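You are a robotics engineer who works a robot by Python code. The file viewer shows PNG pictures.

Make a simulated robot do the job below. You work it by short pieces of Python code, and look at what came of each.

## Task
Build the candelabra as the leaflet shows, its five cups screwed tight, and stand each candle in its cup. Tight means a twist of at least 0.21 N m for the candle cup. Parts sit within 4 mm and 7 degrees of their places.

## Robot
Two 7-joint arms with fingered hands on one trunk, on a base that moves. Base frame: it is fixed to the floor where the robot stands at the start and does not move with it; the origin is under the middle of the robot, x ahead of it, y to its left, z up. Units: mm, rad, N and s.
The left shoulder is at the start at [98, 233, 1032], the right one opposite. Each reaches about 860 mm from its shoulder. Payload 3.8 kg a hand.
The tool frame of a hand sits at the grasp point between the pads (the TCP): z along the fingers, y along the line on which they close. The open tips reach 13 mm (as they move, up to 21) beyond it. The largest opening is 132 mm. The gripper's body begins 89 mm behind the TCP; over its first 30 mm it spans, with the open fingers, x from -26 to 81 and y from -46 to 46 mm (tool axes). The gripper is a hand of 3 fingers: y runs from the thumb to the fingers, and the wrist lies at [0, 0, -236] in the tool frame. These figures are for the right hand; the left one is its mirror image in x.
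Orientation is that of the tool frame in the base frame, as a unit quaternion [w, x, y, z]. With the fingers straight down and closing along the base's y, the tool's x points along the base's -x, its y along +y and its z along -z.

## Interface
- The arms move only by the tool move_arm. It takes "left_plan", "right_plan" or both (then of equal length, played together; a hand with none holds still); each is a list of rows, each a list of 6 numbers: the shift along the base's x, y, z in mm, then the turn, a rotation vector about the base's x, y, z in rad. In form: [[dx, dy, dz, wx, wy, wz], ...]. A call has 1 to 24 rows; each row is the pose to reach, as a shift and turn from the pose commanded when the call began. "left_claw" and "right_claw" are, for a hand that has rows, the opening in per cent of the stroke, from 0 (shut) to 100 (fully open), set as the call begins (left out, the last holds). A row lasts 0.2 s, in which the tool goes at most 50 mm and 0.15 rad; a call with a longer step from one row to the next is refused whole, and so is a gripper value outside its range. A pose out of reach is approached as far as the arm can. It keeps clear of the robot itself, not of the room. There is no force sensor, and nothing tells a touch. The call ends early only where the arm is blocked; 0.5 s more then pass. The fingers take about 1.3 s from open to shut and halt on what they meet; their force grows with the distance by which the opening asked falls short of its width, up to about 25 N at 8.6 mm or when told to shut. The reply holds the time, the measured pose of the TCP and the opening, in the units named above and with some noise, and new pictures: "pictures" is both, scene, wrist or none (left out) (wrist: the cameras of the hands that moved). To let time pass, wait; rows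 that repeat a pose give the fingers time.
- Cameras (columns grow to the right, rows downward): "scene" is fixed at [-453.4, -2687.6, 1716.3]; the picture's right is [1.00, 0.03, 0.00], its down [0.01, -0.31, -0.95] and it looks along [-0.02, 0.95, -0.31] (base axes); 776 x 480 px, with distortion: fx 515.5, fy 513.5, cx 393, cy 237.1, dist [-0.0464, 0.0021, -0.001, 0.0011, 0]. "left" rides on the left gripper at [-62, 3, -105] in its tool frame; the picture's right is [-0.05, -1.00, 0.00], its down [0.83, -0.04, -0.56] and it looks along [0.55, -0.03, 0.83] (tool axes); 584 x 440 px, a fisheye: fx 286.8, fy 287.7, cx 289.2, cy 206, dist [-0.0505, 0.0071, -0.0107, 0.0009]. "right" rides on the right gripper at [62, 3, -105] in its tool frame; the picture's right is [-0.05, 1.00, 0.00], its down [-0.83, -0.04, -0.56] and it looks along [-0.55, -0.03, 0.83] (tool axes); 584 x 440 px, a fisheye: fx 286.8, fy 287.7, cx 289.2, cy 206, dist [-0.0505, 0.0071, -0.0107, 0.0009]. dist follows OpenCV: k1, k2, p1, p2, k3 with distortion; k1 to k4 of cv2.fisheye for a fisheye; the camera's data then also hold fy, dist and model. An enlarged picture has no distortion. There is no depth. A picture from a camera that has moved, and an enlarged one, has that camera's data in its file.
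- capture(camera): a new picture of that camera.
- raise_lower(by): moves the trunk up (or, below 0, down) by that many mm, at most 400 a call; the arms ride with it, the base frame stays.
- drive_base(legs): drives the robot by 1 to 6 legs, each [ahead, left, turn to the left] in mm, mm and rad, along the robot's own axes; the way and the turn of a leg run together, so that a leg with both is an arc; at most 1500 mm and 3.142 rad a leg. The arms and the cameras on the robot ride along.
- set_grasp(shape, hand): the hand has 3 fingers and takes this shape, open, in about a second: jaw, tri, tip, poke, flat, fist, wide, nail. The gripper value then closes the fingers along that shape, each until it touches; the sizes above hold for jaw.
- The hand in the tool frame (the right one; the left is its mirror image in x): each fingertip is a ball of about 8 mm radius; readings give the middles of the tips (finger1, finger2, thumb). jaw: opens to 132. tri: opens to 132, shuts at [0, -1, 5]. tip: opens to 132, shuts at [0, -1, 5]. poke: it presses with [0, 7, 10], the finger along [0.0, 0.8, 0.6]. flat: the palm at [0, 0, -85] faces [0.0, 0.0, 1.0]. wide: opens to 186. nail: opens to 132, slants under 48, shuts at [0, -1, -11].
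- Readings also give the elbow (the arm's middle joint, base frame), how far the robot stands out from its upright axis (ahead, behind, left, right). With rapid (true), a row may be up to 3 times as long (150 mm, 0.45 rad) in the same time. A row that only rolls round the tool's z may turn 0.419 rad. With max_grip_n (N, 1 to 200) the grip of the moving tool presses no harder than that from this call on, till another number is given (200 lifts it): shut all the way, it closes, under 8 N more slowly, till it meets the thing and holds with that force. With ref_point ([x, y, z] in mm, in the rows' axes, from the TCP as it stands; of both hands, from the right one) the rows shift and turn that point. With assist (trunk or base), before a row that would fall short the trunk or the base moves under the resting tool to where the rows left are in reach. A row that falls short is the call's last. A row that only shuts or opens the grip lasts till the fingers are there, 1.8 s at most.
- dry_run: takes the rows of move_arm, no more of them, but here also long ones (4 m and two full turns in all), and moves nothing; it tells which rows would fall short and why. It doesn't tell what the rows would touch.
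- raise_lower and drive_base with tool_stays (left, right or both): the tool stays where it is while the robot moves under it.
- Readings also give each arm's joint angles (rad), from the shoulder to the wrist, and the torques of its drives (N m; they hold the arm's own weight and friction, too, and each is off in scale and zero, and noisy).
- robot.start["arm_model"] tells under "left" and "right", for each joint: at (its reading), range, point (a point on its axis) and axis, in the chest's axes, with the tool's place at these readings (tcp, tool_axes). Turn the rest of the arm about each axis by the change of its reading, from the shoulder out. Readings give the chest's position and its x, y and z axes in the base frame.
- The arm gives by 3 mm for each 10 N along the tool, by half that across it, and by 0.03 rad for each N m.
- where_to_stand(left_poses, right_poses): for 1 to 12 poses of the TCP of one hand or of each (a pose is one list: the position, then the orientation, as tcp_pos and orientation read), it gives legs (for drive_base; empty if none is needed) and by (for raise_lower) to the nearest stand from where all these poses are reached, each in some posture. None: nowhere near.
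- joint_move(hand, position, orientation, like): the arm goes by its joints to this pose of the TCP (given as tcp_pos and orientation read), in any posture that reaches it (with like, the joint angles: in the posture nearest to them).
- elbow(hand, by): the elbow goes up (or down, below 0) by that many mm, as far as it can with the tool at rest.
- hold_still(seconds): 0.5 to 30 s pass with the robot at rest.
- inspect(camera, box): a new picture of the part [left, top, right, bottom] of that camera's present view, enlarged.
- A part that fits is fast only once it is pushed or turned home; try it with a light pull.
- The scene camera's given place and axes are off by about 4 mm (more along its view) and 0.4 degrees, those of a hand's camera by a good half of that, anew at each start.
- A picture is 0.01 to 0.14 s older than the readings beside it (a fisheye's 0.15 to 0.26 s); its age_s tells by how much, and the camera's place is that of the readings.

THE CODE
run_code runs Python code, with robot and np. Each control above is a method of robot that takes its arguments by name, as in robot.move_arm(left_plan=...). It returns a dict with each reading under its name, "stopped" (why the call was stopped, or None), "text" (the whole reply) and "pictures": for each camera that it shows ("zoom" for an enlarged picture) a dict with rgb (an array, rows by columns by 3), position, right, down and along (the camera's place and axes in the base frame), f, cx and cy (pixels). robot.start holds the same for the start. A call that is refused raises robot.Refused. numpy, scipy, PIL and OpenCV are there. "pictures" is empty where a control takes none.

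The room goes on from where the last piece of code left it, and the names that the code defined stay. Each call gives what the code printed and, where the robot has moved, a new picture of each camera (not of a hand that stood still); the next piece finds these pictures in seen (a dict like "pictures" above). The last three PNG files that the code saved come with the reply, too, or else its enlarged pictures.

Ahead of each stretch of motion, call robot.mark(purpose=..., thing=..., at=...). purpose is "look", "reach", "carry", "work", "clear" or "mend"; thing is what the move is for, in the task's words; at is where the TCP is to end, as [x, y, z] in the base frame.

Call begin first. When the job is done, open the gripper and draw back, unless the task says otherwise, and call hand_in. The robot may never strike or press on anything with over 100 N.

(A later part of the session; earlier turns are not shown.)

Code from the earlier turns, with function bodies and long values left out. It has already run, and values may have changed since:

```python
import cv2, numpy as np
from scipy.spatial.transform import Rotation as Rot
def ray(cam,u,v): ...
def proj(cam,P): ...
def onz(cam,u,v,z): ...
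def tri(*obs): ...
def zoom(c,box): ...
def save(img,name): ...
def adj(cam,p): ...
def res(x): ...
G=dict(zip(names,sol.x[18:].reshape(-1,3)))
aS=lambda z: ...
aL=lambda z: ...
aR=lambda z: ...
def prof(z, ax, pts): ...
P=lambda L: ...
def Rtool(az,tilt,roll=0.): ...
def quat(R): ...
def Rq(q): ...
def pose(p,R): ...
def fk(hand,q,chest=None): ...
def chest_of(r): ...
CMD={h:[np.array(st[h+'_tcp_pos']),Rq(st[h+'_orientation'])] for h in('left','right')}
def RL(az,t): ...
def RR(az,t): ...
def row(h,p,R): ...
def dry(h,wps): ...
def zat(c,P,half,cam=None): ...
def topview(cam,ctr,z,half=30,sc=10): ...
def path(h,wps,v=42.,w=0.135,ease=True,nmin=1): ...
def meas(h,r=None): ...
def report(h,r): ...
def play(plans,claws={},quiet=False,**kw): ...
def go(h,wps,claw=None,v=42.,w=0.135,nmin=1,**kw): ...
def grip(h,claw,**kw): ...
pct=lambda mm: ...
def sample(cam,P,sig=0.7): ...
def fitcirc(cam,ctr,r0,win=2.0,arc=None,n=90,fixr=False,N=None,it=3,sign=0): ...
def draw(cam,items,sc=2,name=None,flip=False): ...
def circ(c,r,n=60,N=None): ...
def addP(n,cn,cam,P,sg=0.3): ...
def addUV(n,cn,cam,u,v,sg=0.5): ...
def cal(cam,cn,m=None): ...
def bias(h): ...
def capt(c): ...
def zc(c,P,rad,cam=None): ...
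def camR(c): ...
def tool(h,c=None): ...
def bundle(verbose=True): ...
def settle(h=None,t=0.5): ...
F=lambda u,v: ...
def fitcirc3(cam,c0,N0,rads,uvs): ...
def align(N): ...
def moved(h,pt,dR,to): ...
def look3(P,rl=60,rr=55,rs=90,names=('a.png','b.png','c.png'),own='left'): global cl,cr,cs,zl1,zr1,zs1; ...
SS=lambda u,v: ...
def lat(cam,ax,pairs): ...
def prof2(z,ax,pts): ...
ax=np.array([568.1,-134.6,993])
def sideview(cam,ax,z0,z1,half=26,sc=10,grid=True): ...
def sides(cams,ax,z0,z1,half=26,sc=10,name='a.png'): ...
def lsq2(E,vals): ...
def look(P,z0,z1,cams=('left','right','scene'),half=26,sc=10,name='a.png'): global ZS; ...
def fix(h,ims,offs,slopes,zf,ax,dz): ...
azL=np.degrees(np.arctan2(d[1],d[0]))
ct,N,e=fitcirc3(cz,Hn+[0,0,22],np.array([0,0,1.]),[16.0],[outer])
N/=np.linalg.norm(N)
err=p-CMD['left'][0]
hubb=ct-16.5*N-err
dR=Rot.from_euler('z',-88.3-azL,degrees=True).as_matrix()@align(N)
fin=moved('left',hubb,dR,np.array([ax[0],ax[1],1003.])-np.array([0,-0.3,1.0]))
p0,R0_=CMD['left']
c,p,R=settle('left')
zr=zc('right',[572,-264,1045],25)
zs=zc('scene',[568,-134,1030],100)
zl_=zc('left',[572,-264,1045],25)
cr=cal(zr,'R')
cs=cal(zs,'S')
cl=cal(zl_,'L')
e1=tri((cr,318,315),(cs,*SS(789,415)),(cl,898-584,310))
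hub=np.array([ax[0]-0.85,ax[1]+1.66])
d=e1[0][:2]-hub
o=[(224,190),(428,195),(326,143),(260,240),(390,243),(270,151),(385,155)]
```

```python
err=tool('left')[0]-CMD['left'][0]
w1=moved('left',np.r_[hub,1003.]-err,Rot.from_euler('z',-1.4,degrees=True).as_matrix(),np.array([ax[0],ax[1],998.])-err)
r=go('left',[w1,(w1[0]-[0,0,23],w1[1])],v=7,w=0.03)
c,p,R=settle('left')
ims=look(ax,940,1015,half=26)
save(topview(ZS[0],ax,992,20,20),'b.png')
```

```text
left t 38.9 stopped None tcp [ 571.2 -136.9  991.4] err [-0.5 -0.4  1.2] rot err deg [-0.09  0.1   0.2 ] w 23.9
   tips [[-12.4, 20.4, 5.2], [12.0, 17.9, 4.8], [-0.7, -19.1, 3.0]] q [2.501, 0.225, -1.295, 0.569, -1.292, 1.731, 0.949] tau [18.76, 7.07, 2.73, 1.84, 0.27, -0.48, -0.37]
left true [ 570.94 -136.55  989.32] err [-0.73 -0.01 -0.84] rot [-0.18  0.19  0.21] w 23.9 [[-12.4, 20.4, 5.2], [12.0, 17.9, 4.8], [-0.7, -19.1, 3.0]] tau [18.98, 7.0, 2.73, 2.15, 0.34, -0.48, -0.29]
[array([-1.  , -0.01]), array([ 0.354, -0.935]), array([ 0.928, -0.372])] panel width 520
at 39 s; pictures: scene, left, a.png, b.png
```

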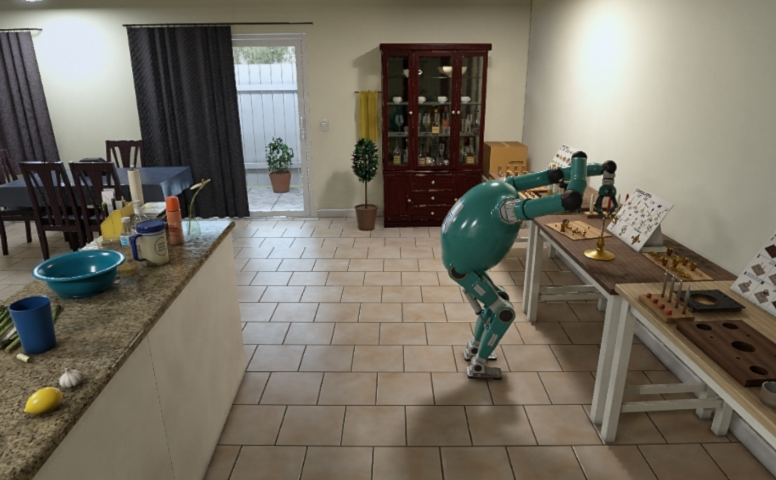

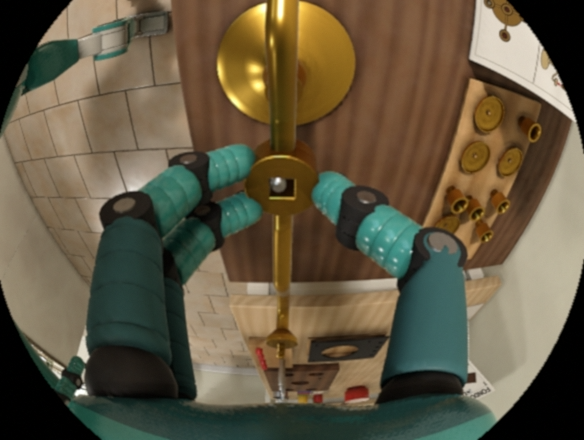

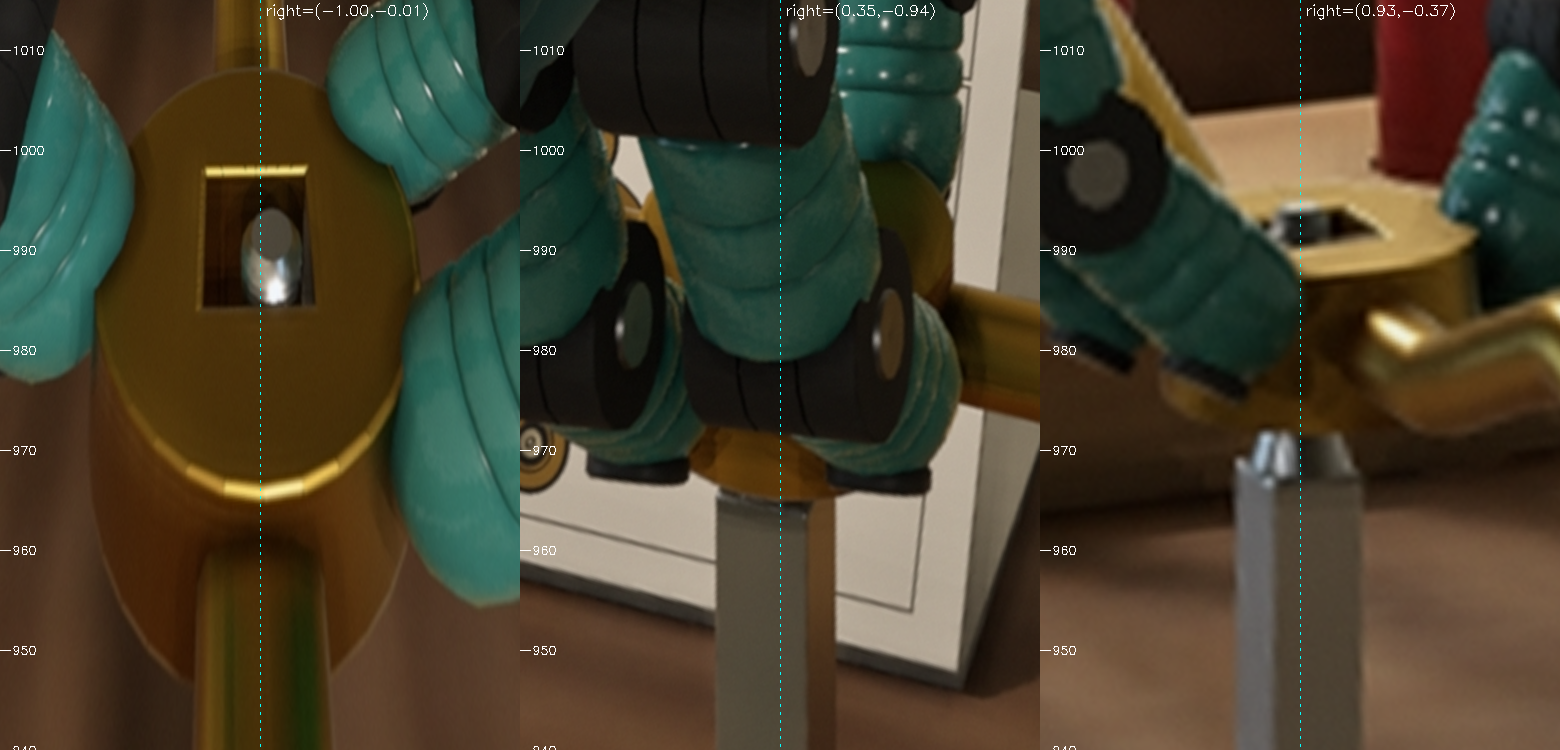

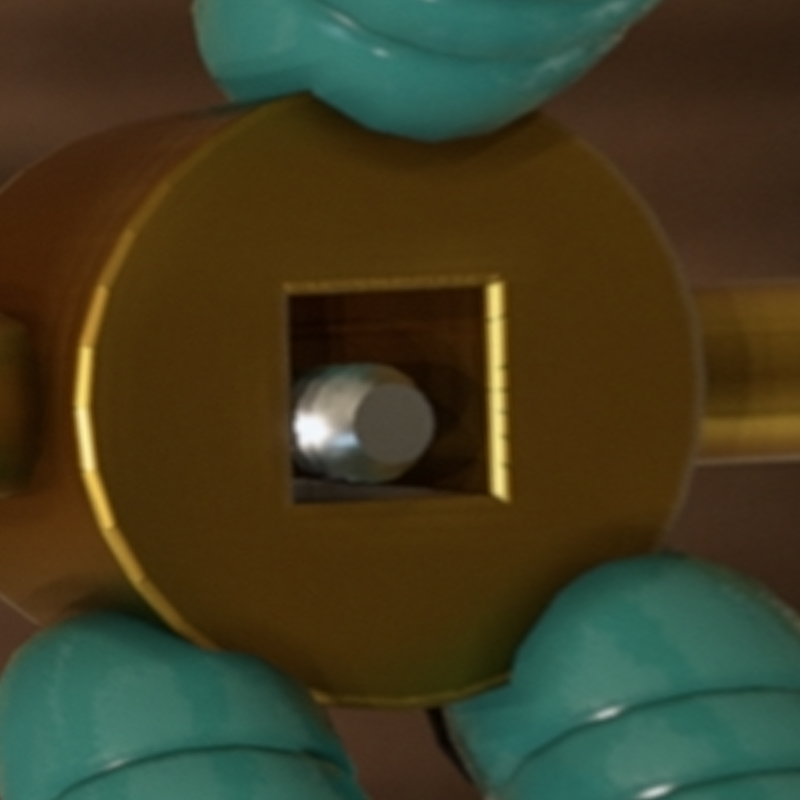

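```python
p0,R0_=CMD['left']
r=go('left',[(p0+[-1.4,1.3,-1],R0_),(p0+[-1.4,1.3,-6],R0_)],v=3)
c,p,R=settle('left')
ims=look(ax,935,1010,half=26)
save(topview(ZS[0],ax,986,20,20),'b.png')
```

```text
left t 40.5 stopped None tcp [ 569.6 -135.1  985.3] err [-0.7  0.1  1.1] rot err deg [-0.09  0.1   0.2 ] w 23.8
   tips [[-12.4, 20.4, 5.2], [12.0, 17.9, 4.8], [-0.7, -19.1, 3.0]] q [2.485, 0.25, -1.295, 0.632, -1.292, 1.717, 0.981] tau [18.9, 6.8, 3.22, 1.91, 0.26, -0.55, -0.37]
left true [ 569.48 -134.62  984.49] err [-0.79  0.62  0.33] rot [-0.16  0.22  0.13] w 23.8 [[-12.4, 20.4, 5.2], [12.0, 17.9, 4.8], [-0.7, -19.1, 3.0]] tau [19.29, 6.75, 3.13, 1.83, 0.36, -0.52, -0.33]
[array([-1.   , -0.027]), array([ 0.354, -0.935]), array([ 0.928, -0.372])] panel width 520
at 41 s; pictures: scene, left, a.png, b.png
```

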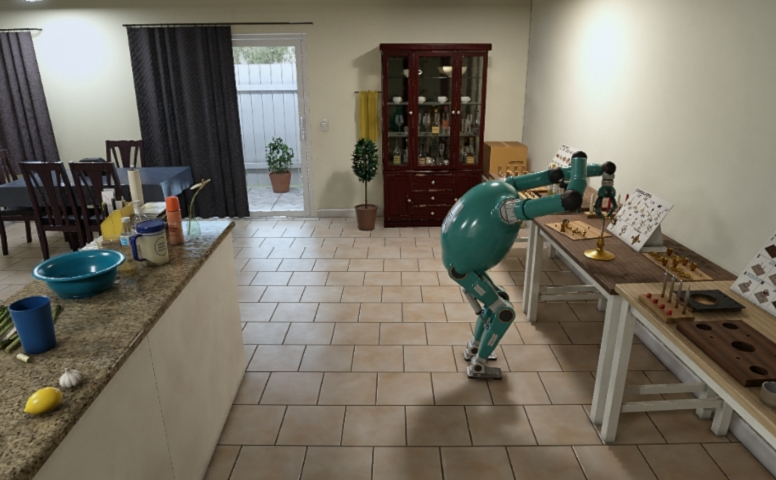

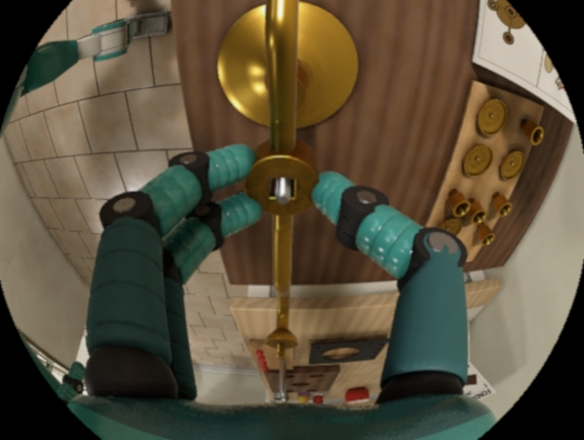

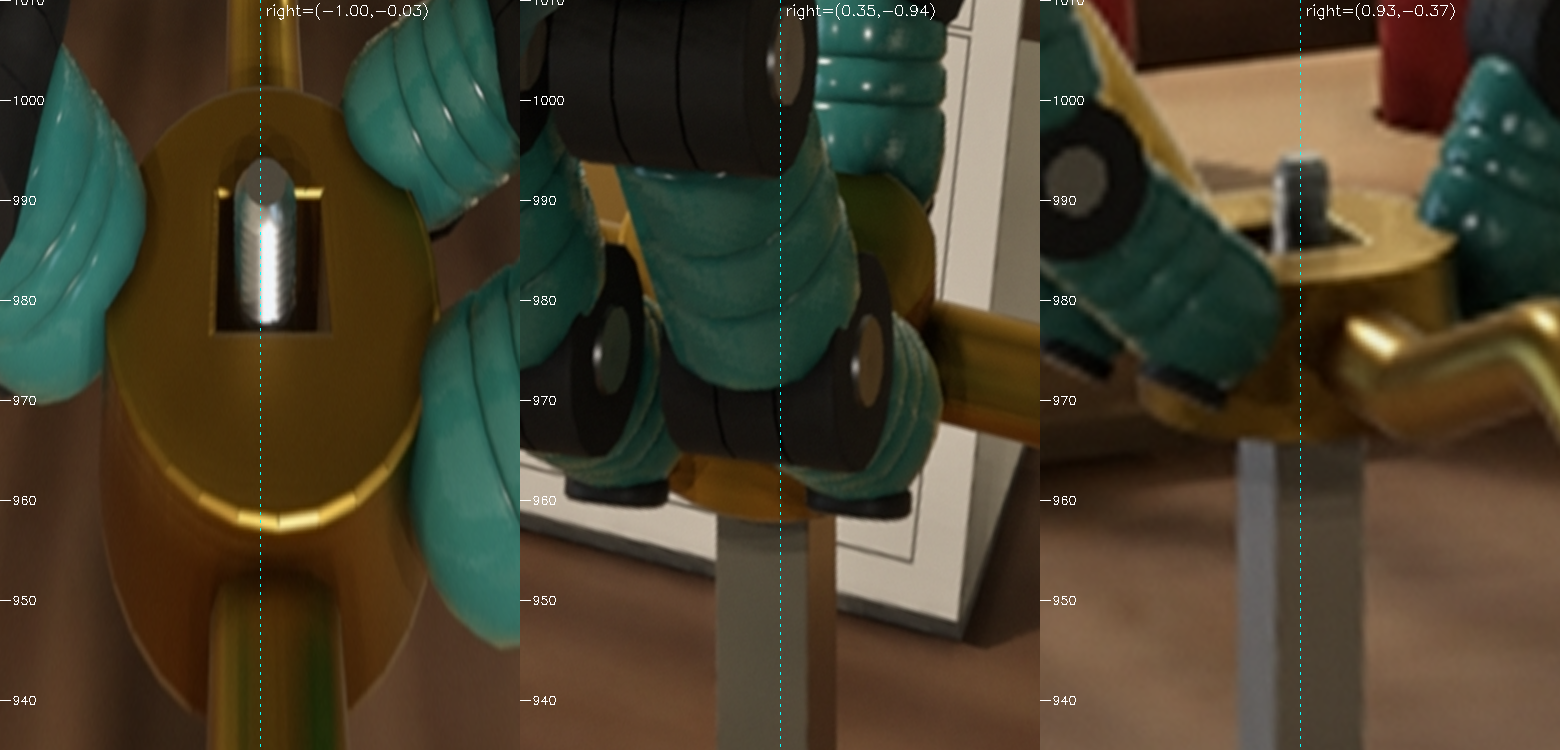

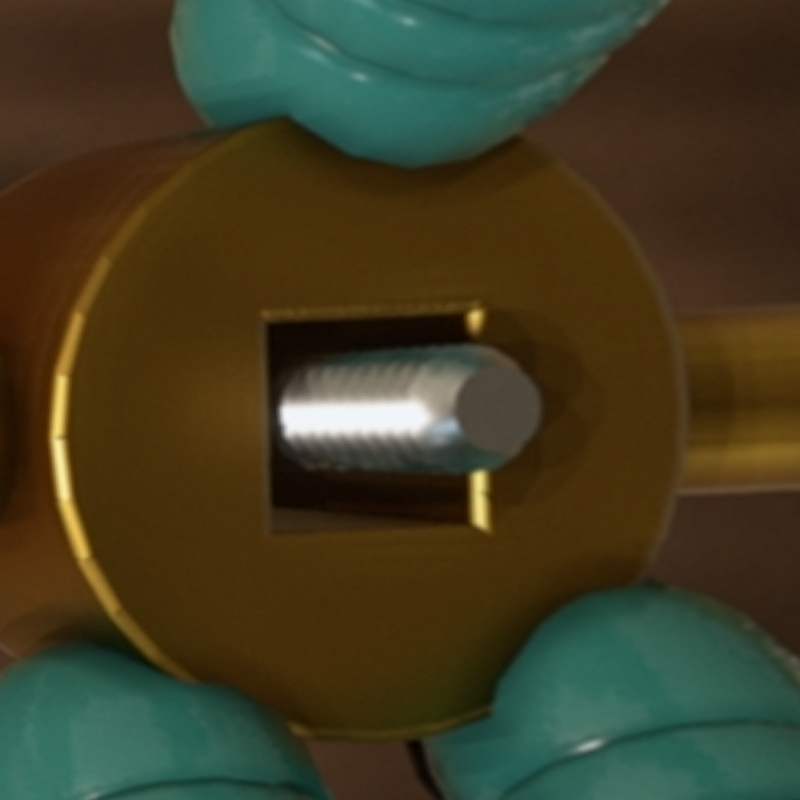

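```python
p0,R0_=CMD['left']
r=go('left',[(p0+[0.2,0,-5],R0_),(p0+[0.0,0.2,-28],R0_)],v=5)
c,p,R=settle('left')
ims=look(ax,910,1000,half=26)
```

```text
left t 42.7 stopped None tcp [ 569.8 -135.5  958.1] err [-0.5 -0.5  1.9] rot err deg [-0.1  -0.05  0.29] w 23.8
   tips [[-12.4, 20.4, 5.2], [12.0, 17.9, 4.8], [-0.7, -19.1, 3.0]] q [2.435, 0.279, -1.307, 0.731, -1.306, 1.665, 1.028] tau [19.47, 4.87, 4.3, 2.4, 0.78, -0.6, -0.33]
left true [ 570.25 -135.66  956.62] err [-0.01 -0.61  0.46] rot [-0.18  0.12  0.13] w 23.8 [[-12.4, 20.4, 5.2], [12.0, 17.9, 4.8], [-0.7, -19.1, 3.0]] tau [19.28, 5.14, 4.35, 2.91, 0.87, -0.63, -0.29]
[array([-1.   , -0.019]), array([ 0.353, -0.936]), array([ 0.928, -0.372])] panel width 520
at 43 s; pictures: scene, left, a.png
```

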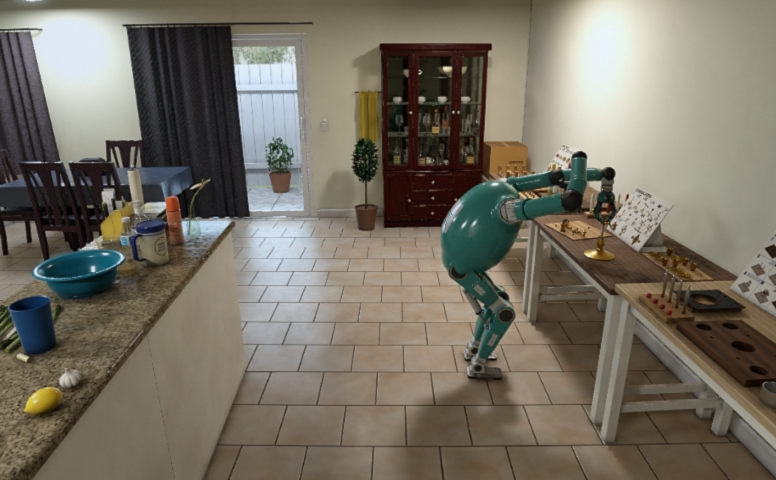

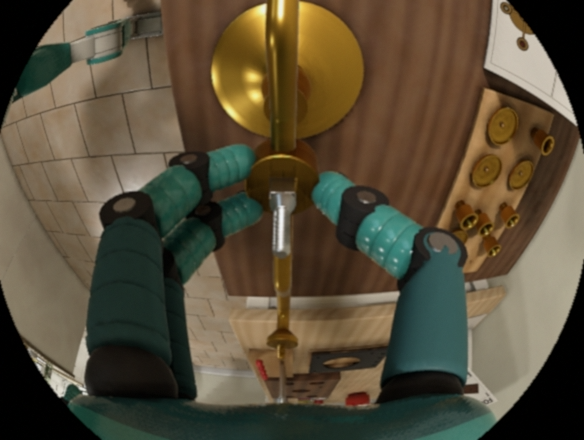

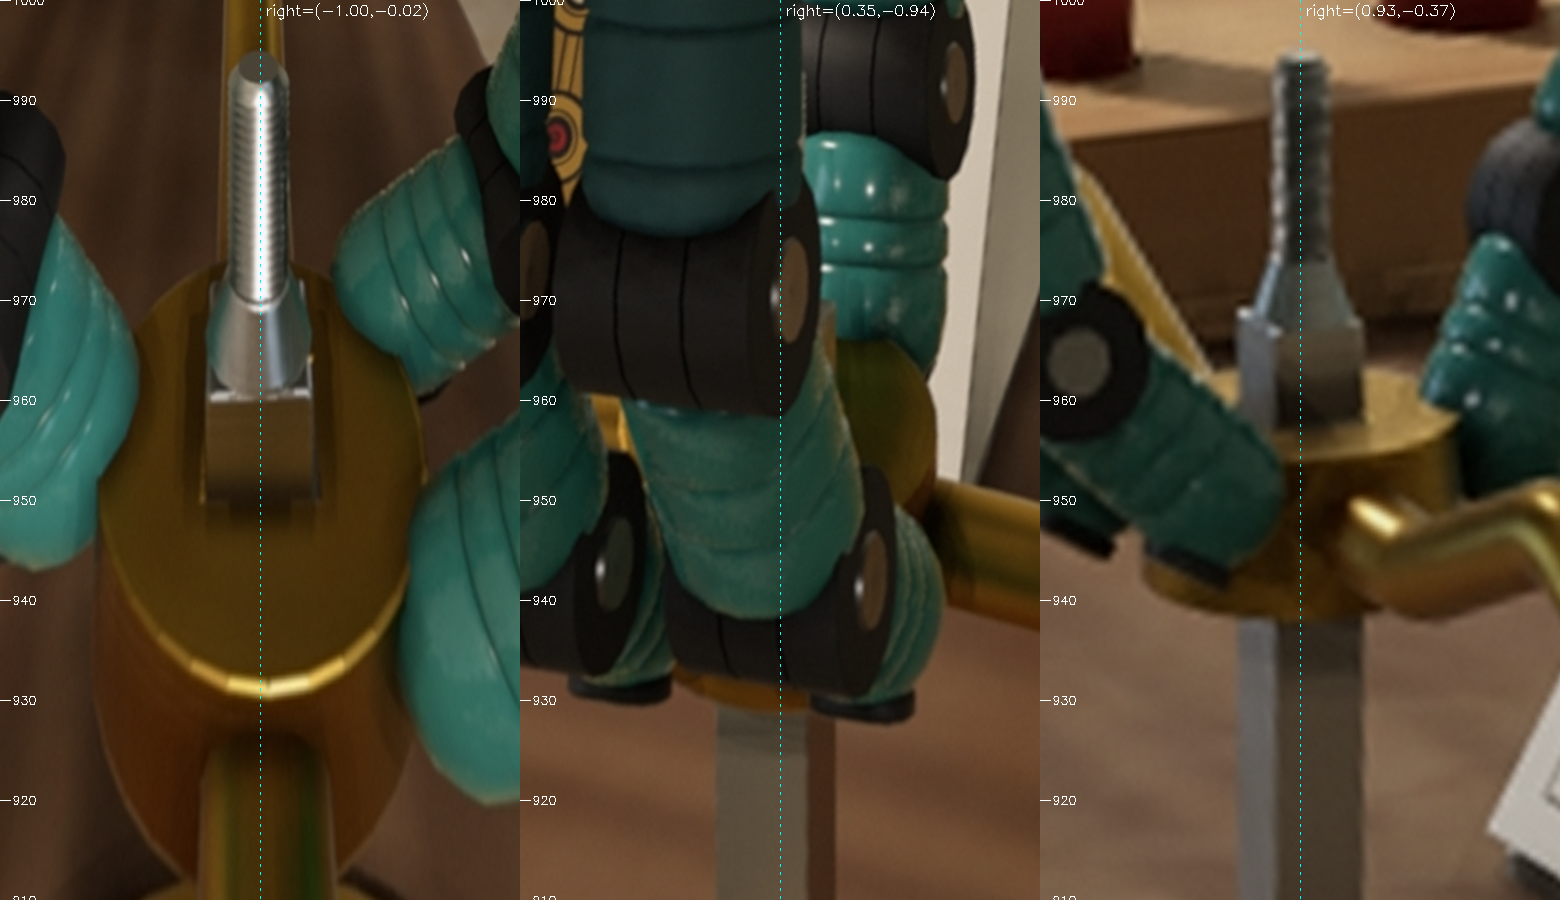

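```python
p0,R0_=CMD['left']
r=go('left',[(p0+[0.4,0,-6],R0_),(p0+[0.4,0,-38],R0_)],v=10)
tips=np.array(r['left_fingertips']); 
p0,R0_=CMD['left']
ctr=p0+R0_@np.array([-0.3,2.5,4.5])
tilt_now=np.degrees(np.arccos(-R0_[2,2])); print(tilt_now)
axy=np.array([np.cos(np.radians(1.7)),np.sin(np.radians(1.7)),0])
wp=[moved('left',ctr,Rot.from_rotvec(-axy*np.radians(a)).as_matrix(),ctr+[0,0,-dz]) for a,dz in[(7,1),(14,2)]]
print(wp[-1][1][:,2])
r=go('left',wp,claw=0,w=0.04,max_grip_n=10)
c,p,R=settle('left')
ims=look(ax,860,1010,half=40,sc=7)
```

```text
left t 44.6 stopped None tcp [ 569.  -135.8  919.5] err [-1.7 -0.8  1.3] rot err deg [-0.09  0.1   0.2 ] w 23.8
   tips [[-12.4, 20.4, 5.2], [12.0, 17.9, 4.8], [-0.7, -19.1, 3.0]] q [2.37, 0.302, -1.326, 0.826, -1.328, 1.599, 1.066] tau [19.15, 5.8, 4.75, 2.72, 0.46, -0.81, -0.24]
7.206697874130896
[ 0.012 -0.362 -0.932]
left t 46.6 stopped None tcp [ 569.7 -133.3  918.2] err [-0.9  0.7  2.2] rot err deg [ 0.01 -0.01  0.04] w 23.7
   tips [[-12.7, 21.4, 4.0], [11.9, 19.2, 5.1], [-0.1, -19.6, 3.7]] q [2.253, 0.499, -1.239, 1.124, -1.319, 1.391, 1.138] tau [18.15, 4.4, 5.46, 2.08, 0.4, -0.99, -0.36]
left true [ 568.54 -133.17  917.87] err [-2.09  0.8   1.9 ] rot [ 0.07 -0.11 -0.07] w 23.6 [[-12.7, 21.4, 4.0], [11.9, 19.2, 5.1], [-0.1, -19.6, 3.7]] tau [18.51, 4.38, 5.3, 2.48, 0.37, -0.97, -0.3]
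[array([-0.999, -0.039]), array([ 0.353, -0.936]), array([ 0.928, -0.372])] panel width 560
at 47 s; pictures: scene, left, a.png
```

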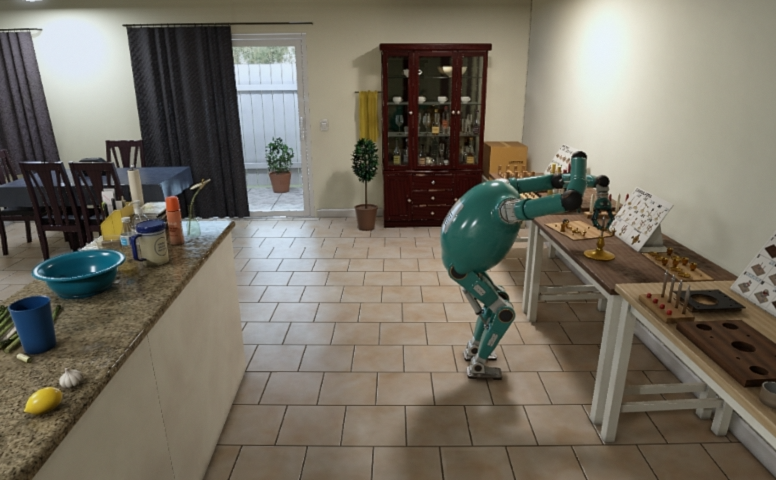

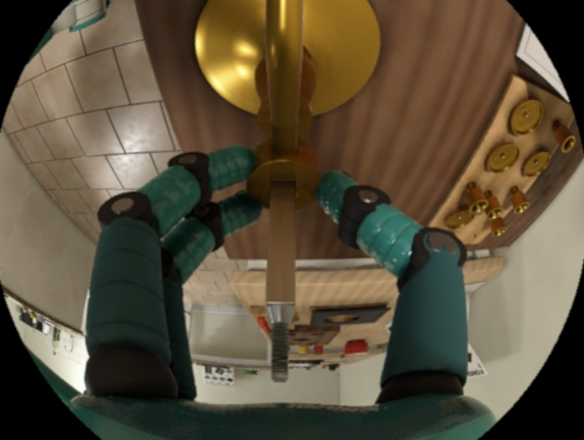

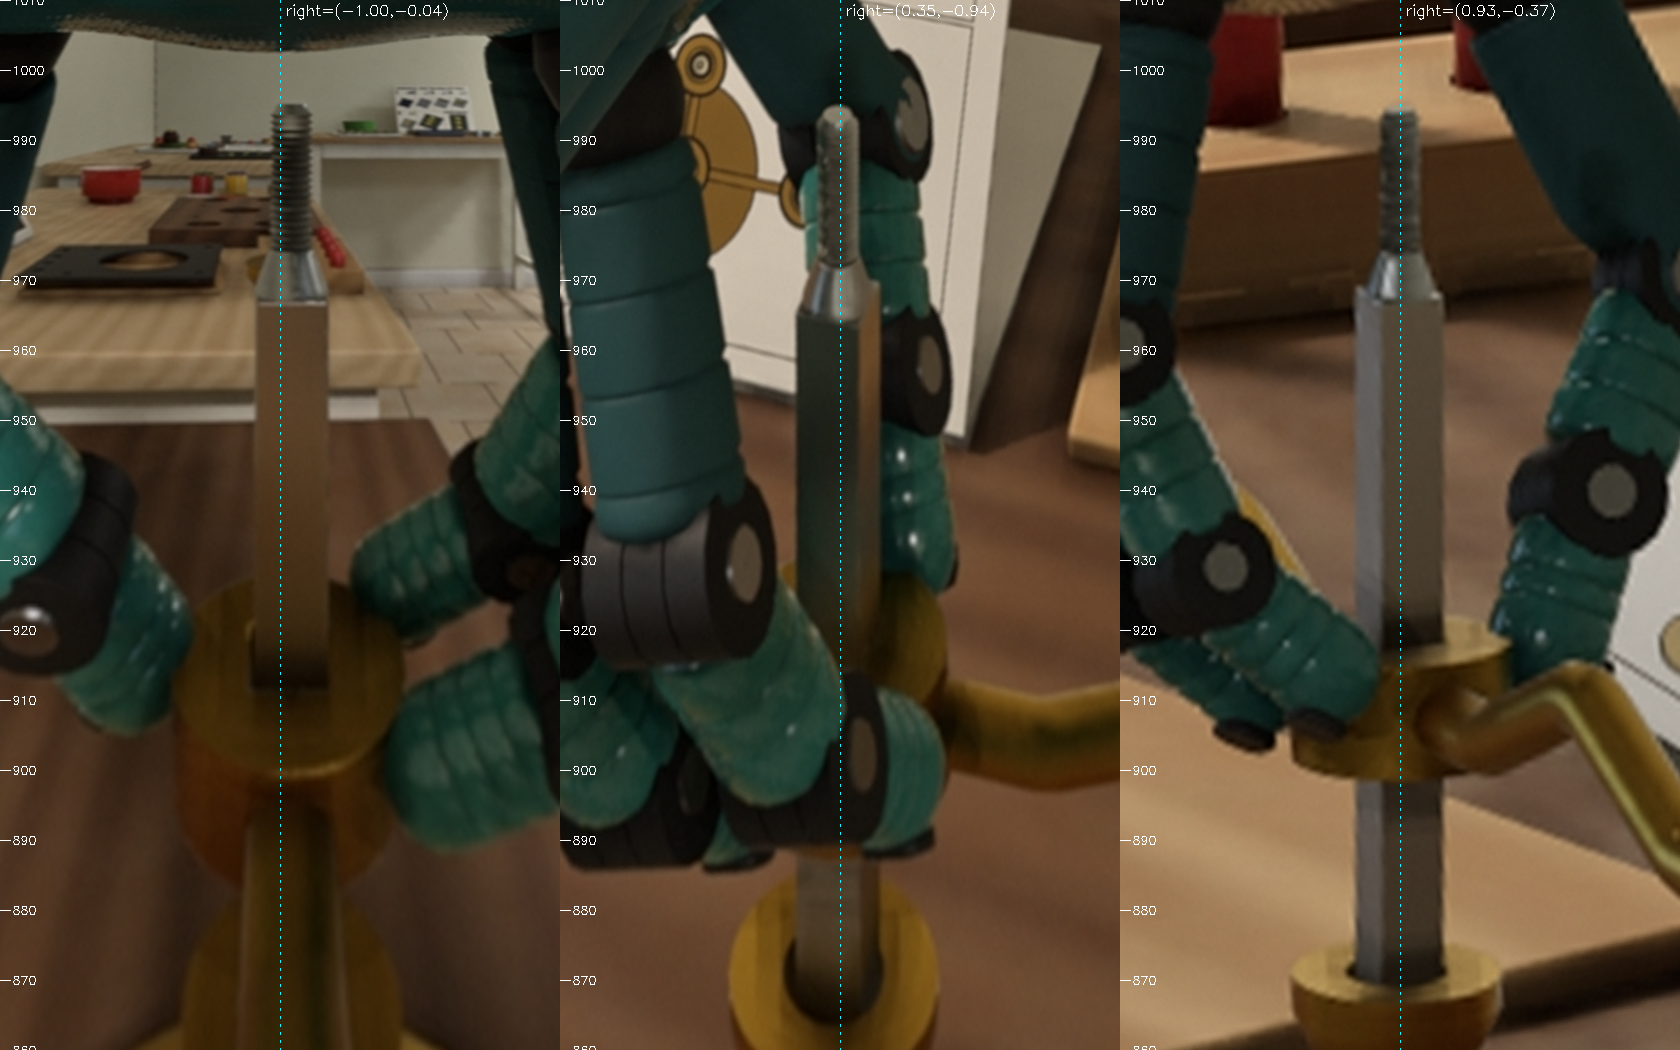

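```python
p0,R0_=CMD['left']
r=go('left',[(p0+[0.2,0,-31.5],R0_)],v=7)
robot.mark(purpose='clear',thing='long arm',at=[568,-100,960])
r=grip('left',pct(52))
ims=look(ax,850,1010,half=40,sc=7)
```

```text
left t 48.6 stopped None tcp [ 569.9 -133.7  885.3] err [-0.9  0.3  0.8] rot err deg [ 0.01 -0.01  0.04] w 24.5
   tips [[-12.7, 21.4, 4.0], [11.9, 19.2, 5.1], [-0.1, -19.6, 3.7]] q [2.197, 0.494, -1.272, 1.15, -1.344, 1.33, 1.138] tau [16.77, 4.04, 4.07, 2.42, 0.12, -0.72, -0.29]
left t 49.9 stopped None tcp [ 570.8 -134.7  884.6] err [-0.  -0.7  0.1] rot err deg [-0.09  0.05 -0.05] w 51.6
   tips [[-11.8, 33.9, 6.1], [11.9, 34.2, 5.7], [0.1, -34.2, 4.5]] q [2.194, 0.494, -1.272, 1.154, -1.347, 1.325, 1.14] tau [18.14, 5.46, 5.35, 2.95, 0.34, -0.63, -0.35]
[array([-1.   , -0.025]), array([ 0.353, -0.936]), array([ 0.928, -0.372])] panel width 560
at 50 s; pictures: scene, left, a.png
```

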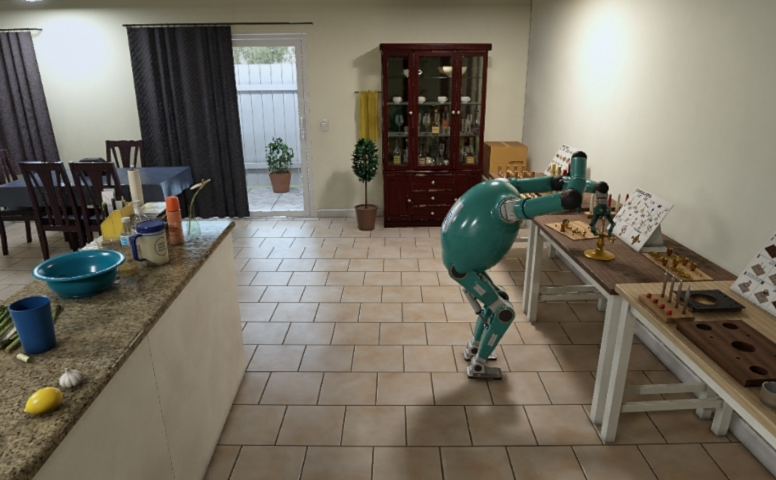

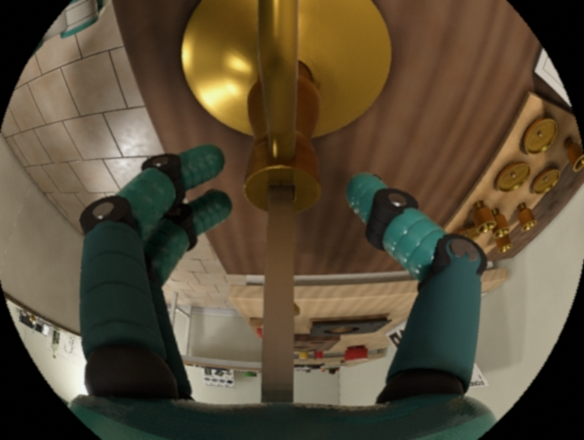

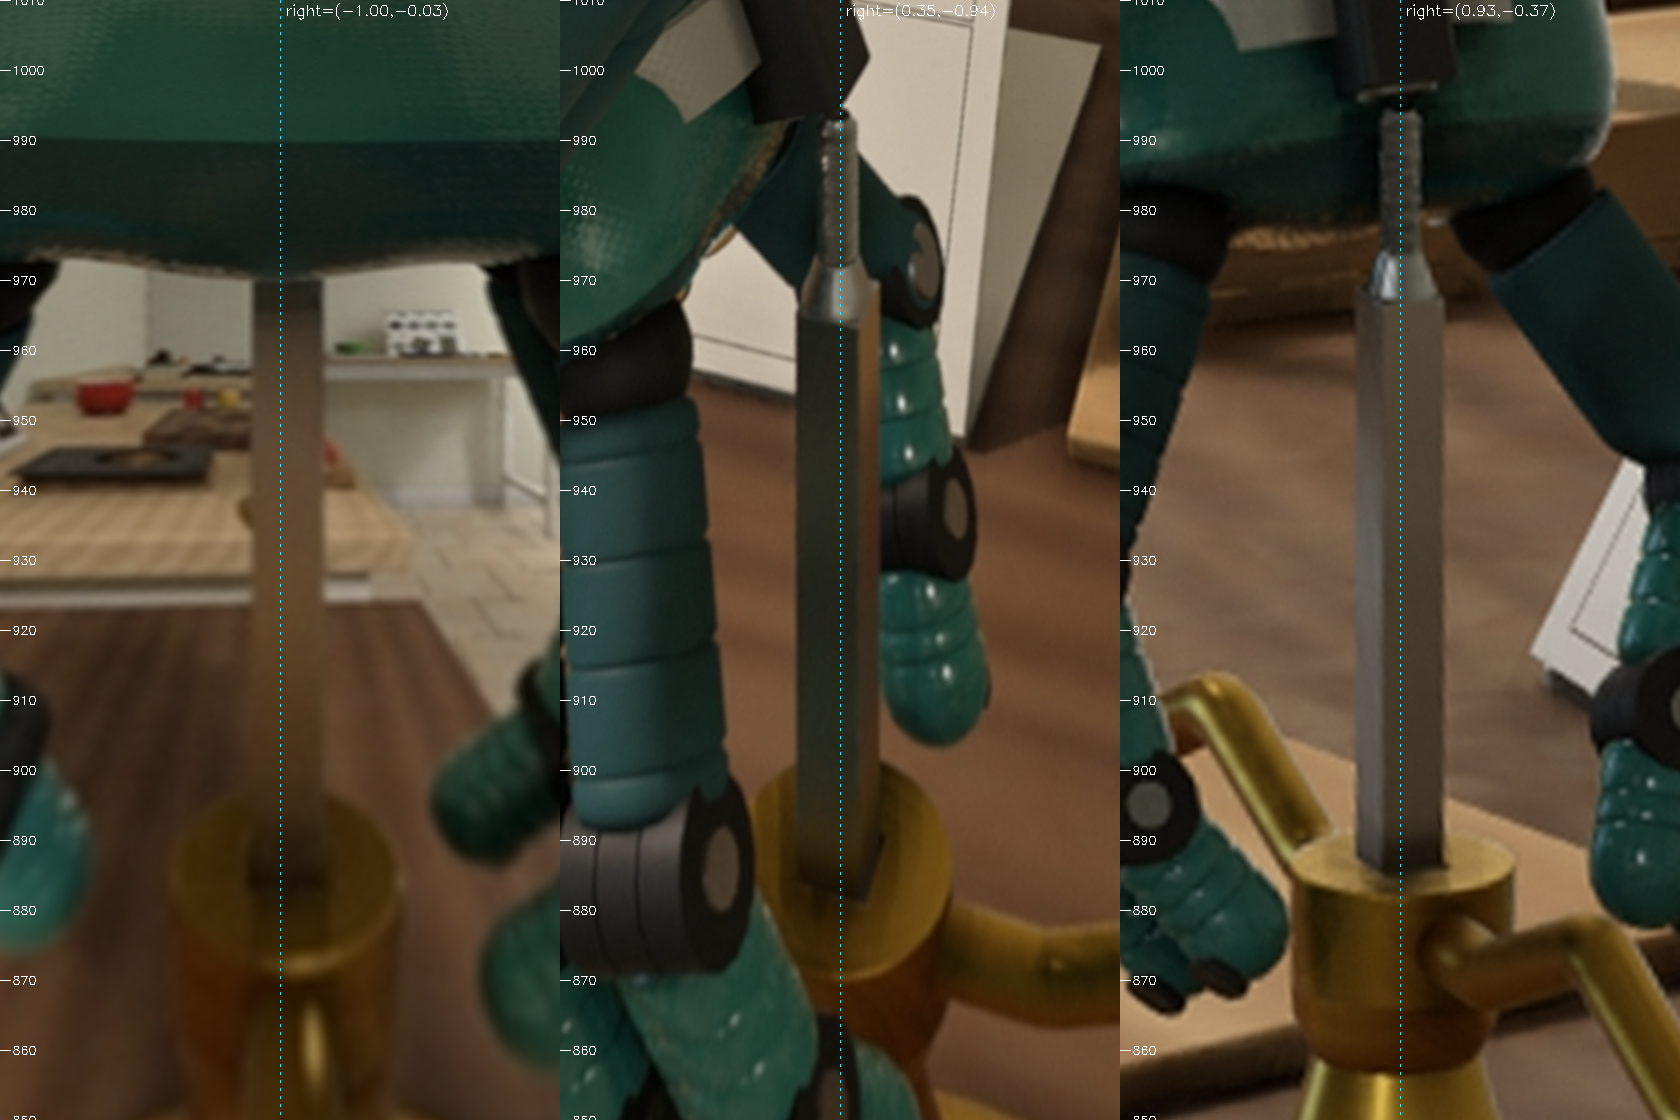

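```python
p0,R0_=CMD['left']
B=G['ball']; Rb=RL(-70,17)
tgt=np.array([B[0],B[1]-1.5,785.2])-Rb@np.array([0,1.8,4.8])
BL=np.array([-0.5,1.3,0.6])
robot.mark(purpose='reach',thing='black ball',at=tgt.tolist())
r=go('left',[(p0-R0_[:,2]*70,R0_),([560,-20,985],R0_),([545,300,900],Rb),(tgt-BL+[0,0,38],Rb)],claw=pct(62))
c,p,R=settle('left')
z=zc('left',B-[0,0,15],38,c); cz=cal(z,'L')
cc,rr,e,_=fitcirc(cz,B-[0,1.5,0],7.2,3.5); print(cc,rr,e,B)
draw(cz,[(circ(cc,rr),(255,0,0)),(circ(cc-[0,0,17.7],20.6),(0,255,0))],name='a.png',flip=True)
```

```text
left t 53.6 stopped None tcp [546.3 406.9 826. ] err [-1.1  3.1 -1.2] rot err deg [-0.15 -0.14  0.19] w 61.0
   tips [[-11.9, 39.0, 4.9], [12.2, 37.3, 5.6], [0.4, -40.6, 4.8]] q [1.782, 1.688, -1.309, 1.539, -1.124, 1.279, 0.578] tau [9.67, 6.9, 6.03, 2.24, 0.34, -0.6, -0.27]
left true [545.33 406.4  826.49] err [-2.05  2.57 -0.7 ] rot [-0.22 -0.19  0.02] w 61.0 [[-11.9, 39.0, 4.9], [12.2, 37.3, 5.6], [0.4, -40.6, 4.8]] tau [10.09, 6.35, 5.48, 2.3, 0.34, -0.42, -0.3]
[544.759 402.187 803.387] 7.436959779302609 0.014864596966752242 [545.666 404.695 803.387]
at 54 s; pictures: scene, left, a.png
```

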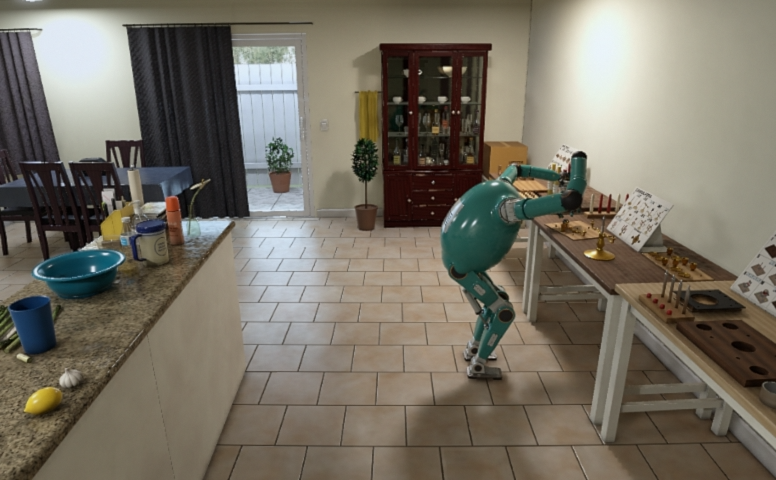

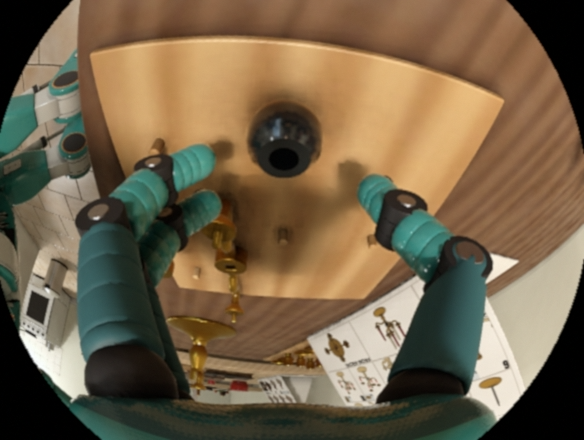

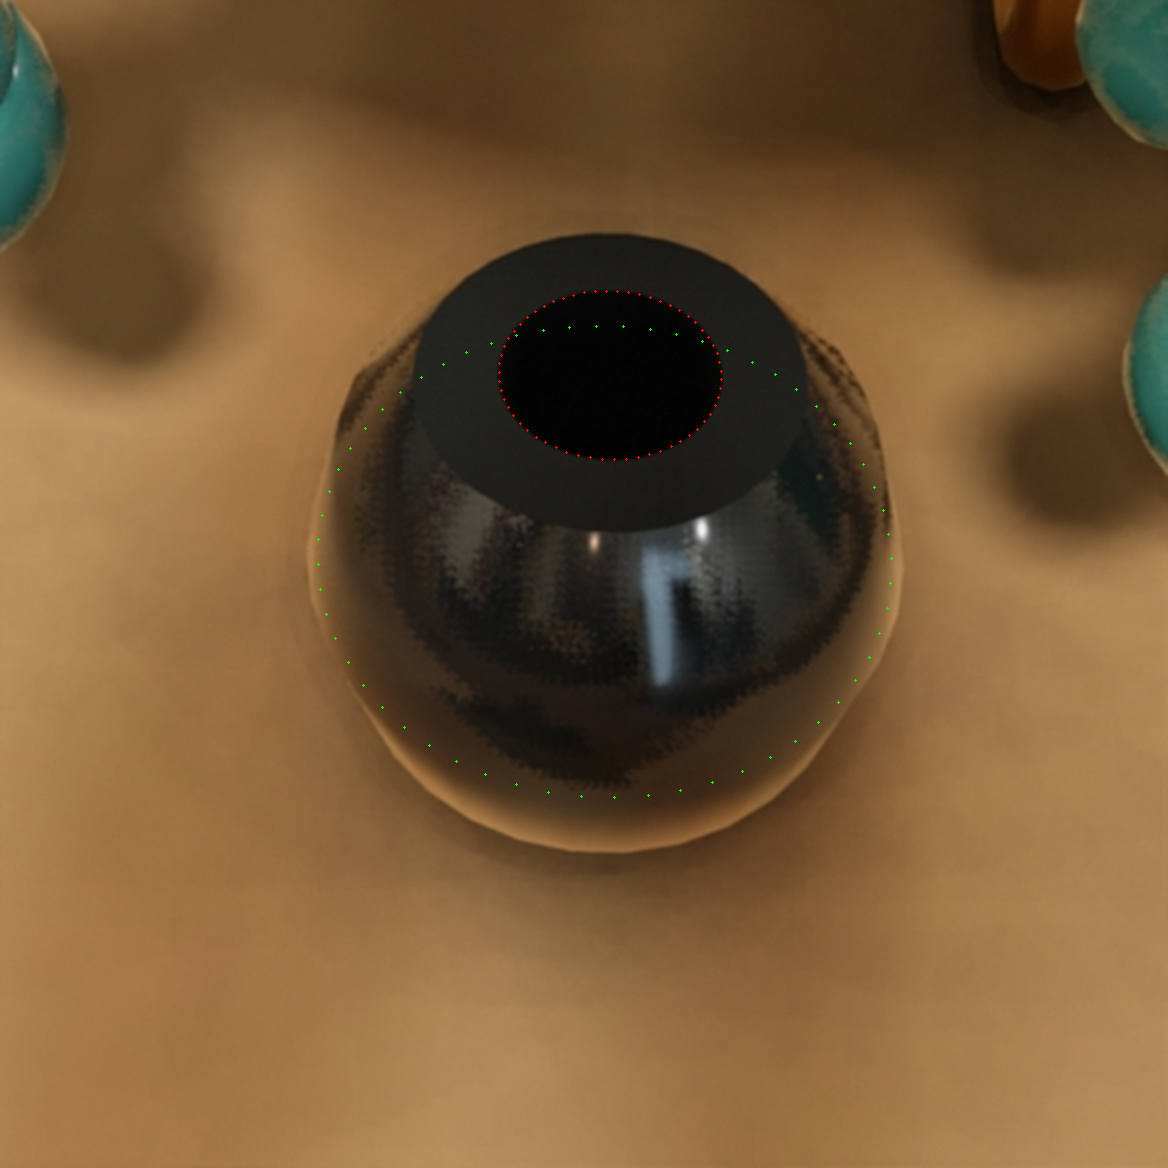

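```python
addP('ball','L',z,fitcirc(z,cc,7.4,1.5)[0],0.15)
o=cz['position']; Bn=o+(cc-o)*7.32/rr; print(Bn)
tgt=Bn+[0,0,-20.3]-Rb@np.array([0,1.8,4.8]); mv=tgt-p; print(mv)
r=go('left',[(CMD['left'][0]+mv,Rb)],v=16)
r=grip('left',0,max_grip_n=20)
robot.mark(purpose='carry',thing='black ball',at=[568,-134,908])
p0=CMD['left'][0].copy()
r=go('left',[(p0+[0,0,25],Rb)],v=12)
c,p,R=settle('left')
z=zc('left',Bn+[0,0,10],38,c); cz=cal(z,'L')
cc,rr,e,_=fitcirc(cz,Bn+[0,0,25],7.3,3.5); print(cc,rr,e)
draw(cz,[(circ(cc,rr),(255,0,0)),(circ(cc-[0,0,17.7],21.3),(0,255,0))],name='a.png',flip=True)
```

```text
[544.238 403.574 805.049]
[  0.118  -0.895 -37.148]
left t 55.2 stopped None tcp [546.9 405.  791.6] err [-0.6  2.1  1.6] rot err deg [-0.14 -0.29  0.31] w 61.0
   tips [[-11.9, 39.0, 4.9], [12.2, 37.3, 5.6], [0.4, -40.6, 4.8]] q [1.717, 1.662, -1.326, 1.546, -1.138, 1.196, 0.569] tau [9.41, 7.14, 5.59, 1.9, 0.33, -0.55, -0.41]
left t 57.1 stopped None tcp [547.  405.3 791.2] err [-0.5  2.4  1.2] rot err deg [-0.14 -0.29  0.31] w 30.5
   tips [[-11.7, 24.1, 5.0], [12.7, 21.8, 4.9], [-0.3, -25.0, 3.9]] q [1.717, 1.662, -1.326, 1.545, -1.138, 1.194, 0.569] tau [9.84, 7.47, 6.01, 2.18, 0.47, -0.47, -0.32]
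left t 58.4 stopped None tcp [547.7 402.7 817.5] err [ 0.2 -0.2  2.5] rot err deg [-0.13 -0.3   0.21] w 30.5
   tips [[-11.7, 24.1, 5.0], [12.7, 21.8, 4.9], [-0.3, -25.0, 3.9]] q [1.752, 1.676, -1.297, 1.545, -1.136, 1.257, 0.586] tau [9.82, 7.8, 6.02, 2.14, 0.45, -0.52, -0.36]
left true [546.88 402.84 815.21] err [-0.62 -0.1   0.17] rot [-0.18 -0.16  0.14] w 30.6 [[-11.7, 24.1, 5.0], [12.7, 21.8, 4.9], [-0.3, -25.0, 3.9]] tau [9.82, 7.82, 5.79, 1.87, 0.45, -0.49, -0.34]
[545.127 404.123 830.049] 7.20972208010703 0.033779421560117484
at 59 s; pictures: scene, left, a.png
```

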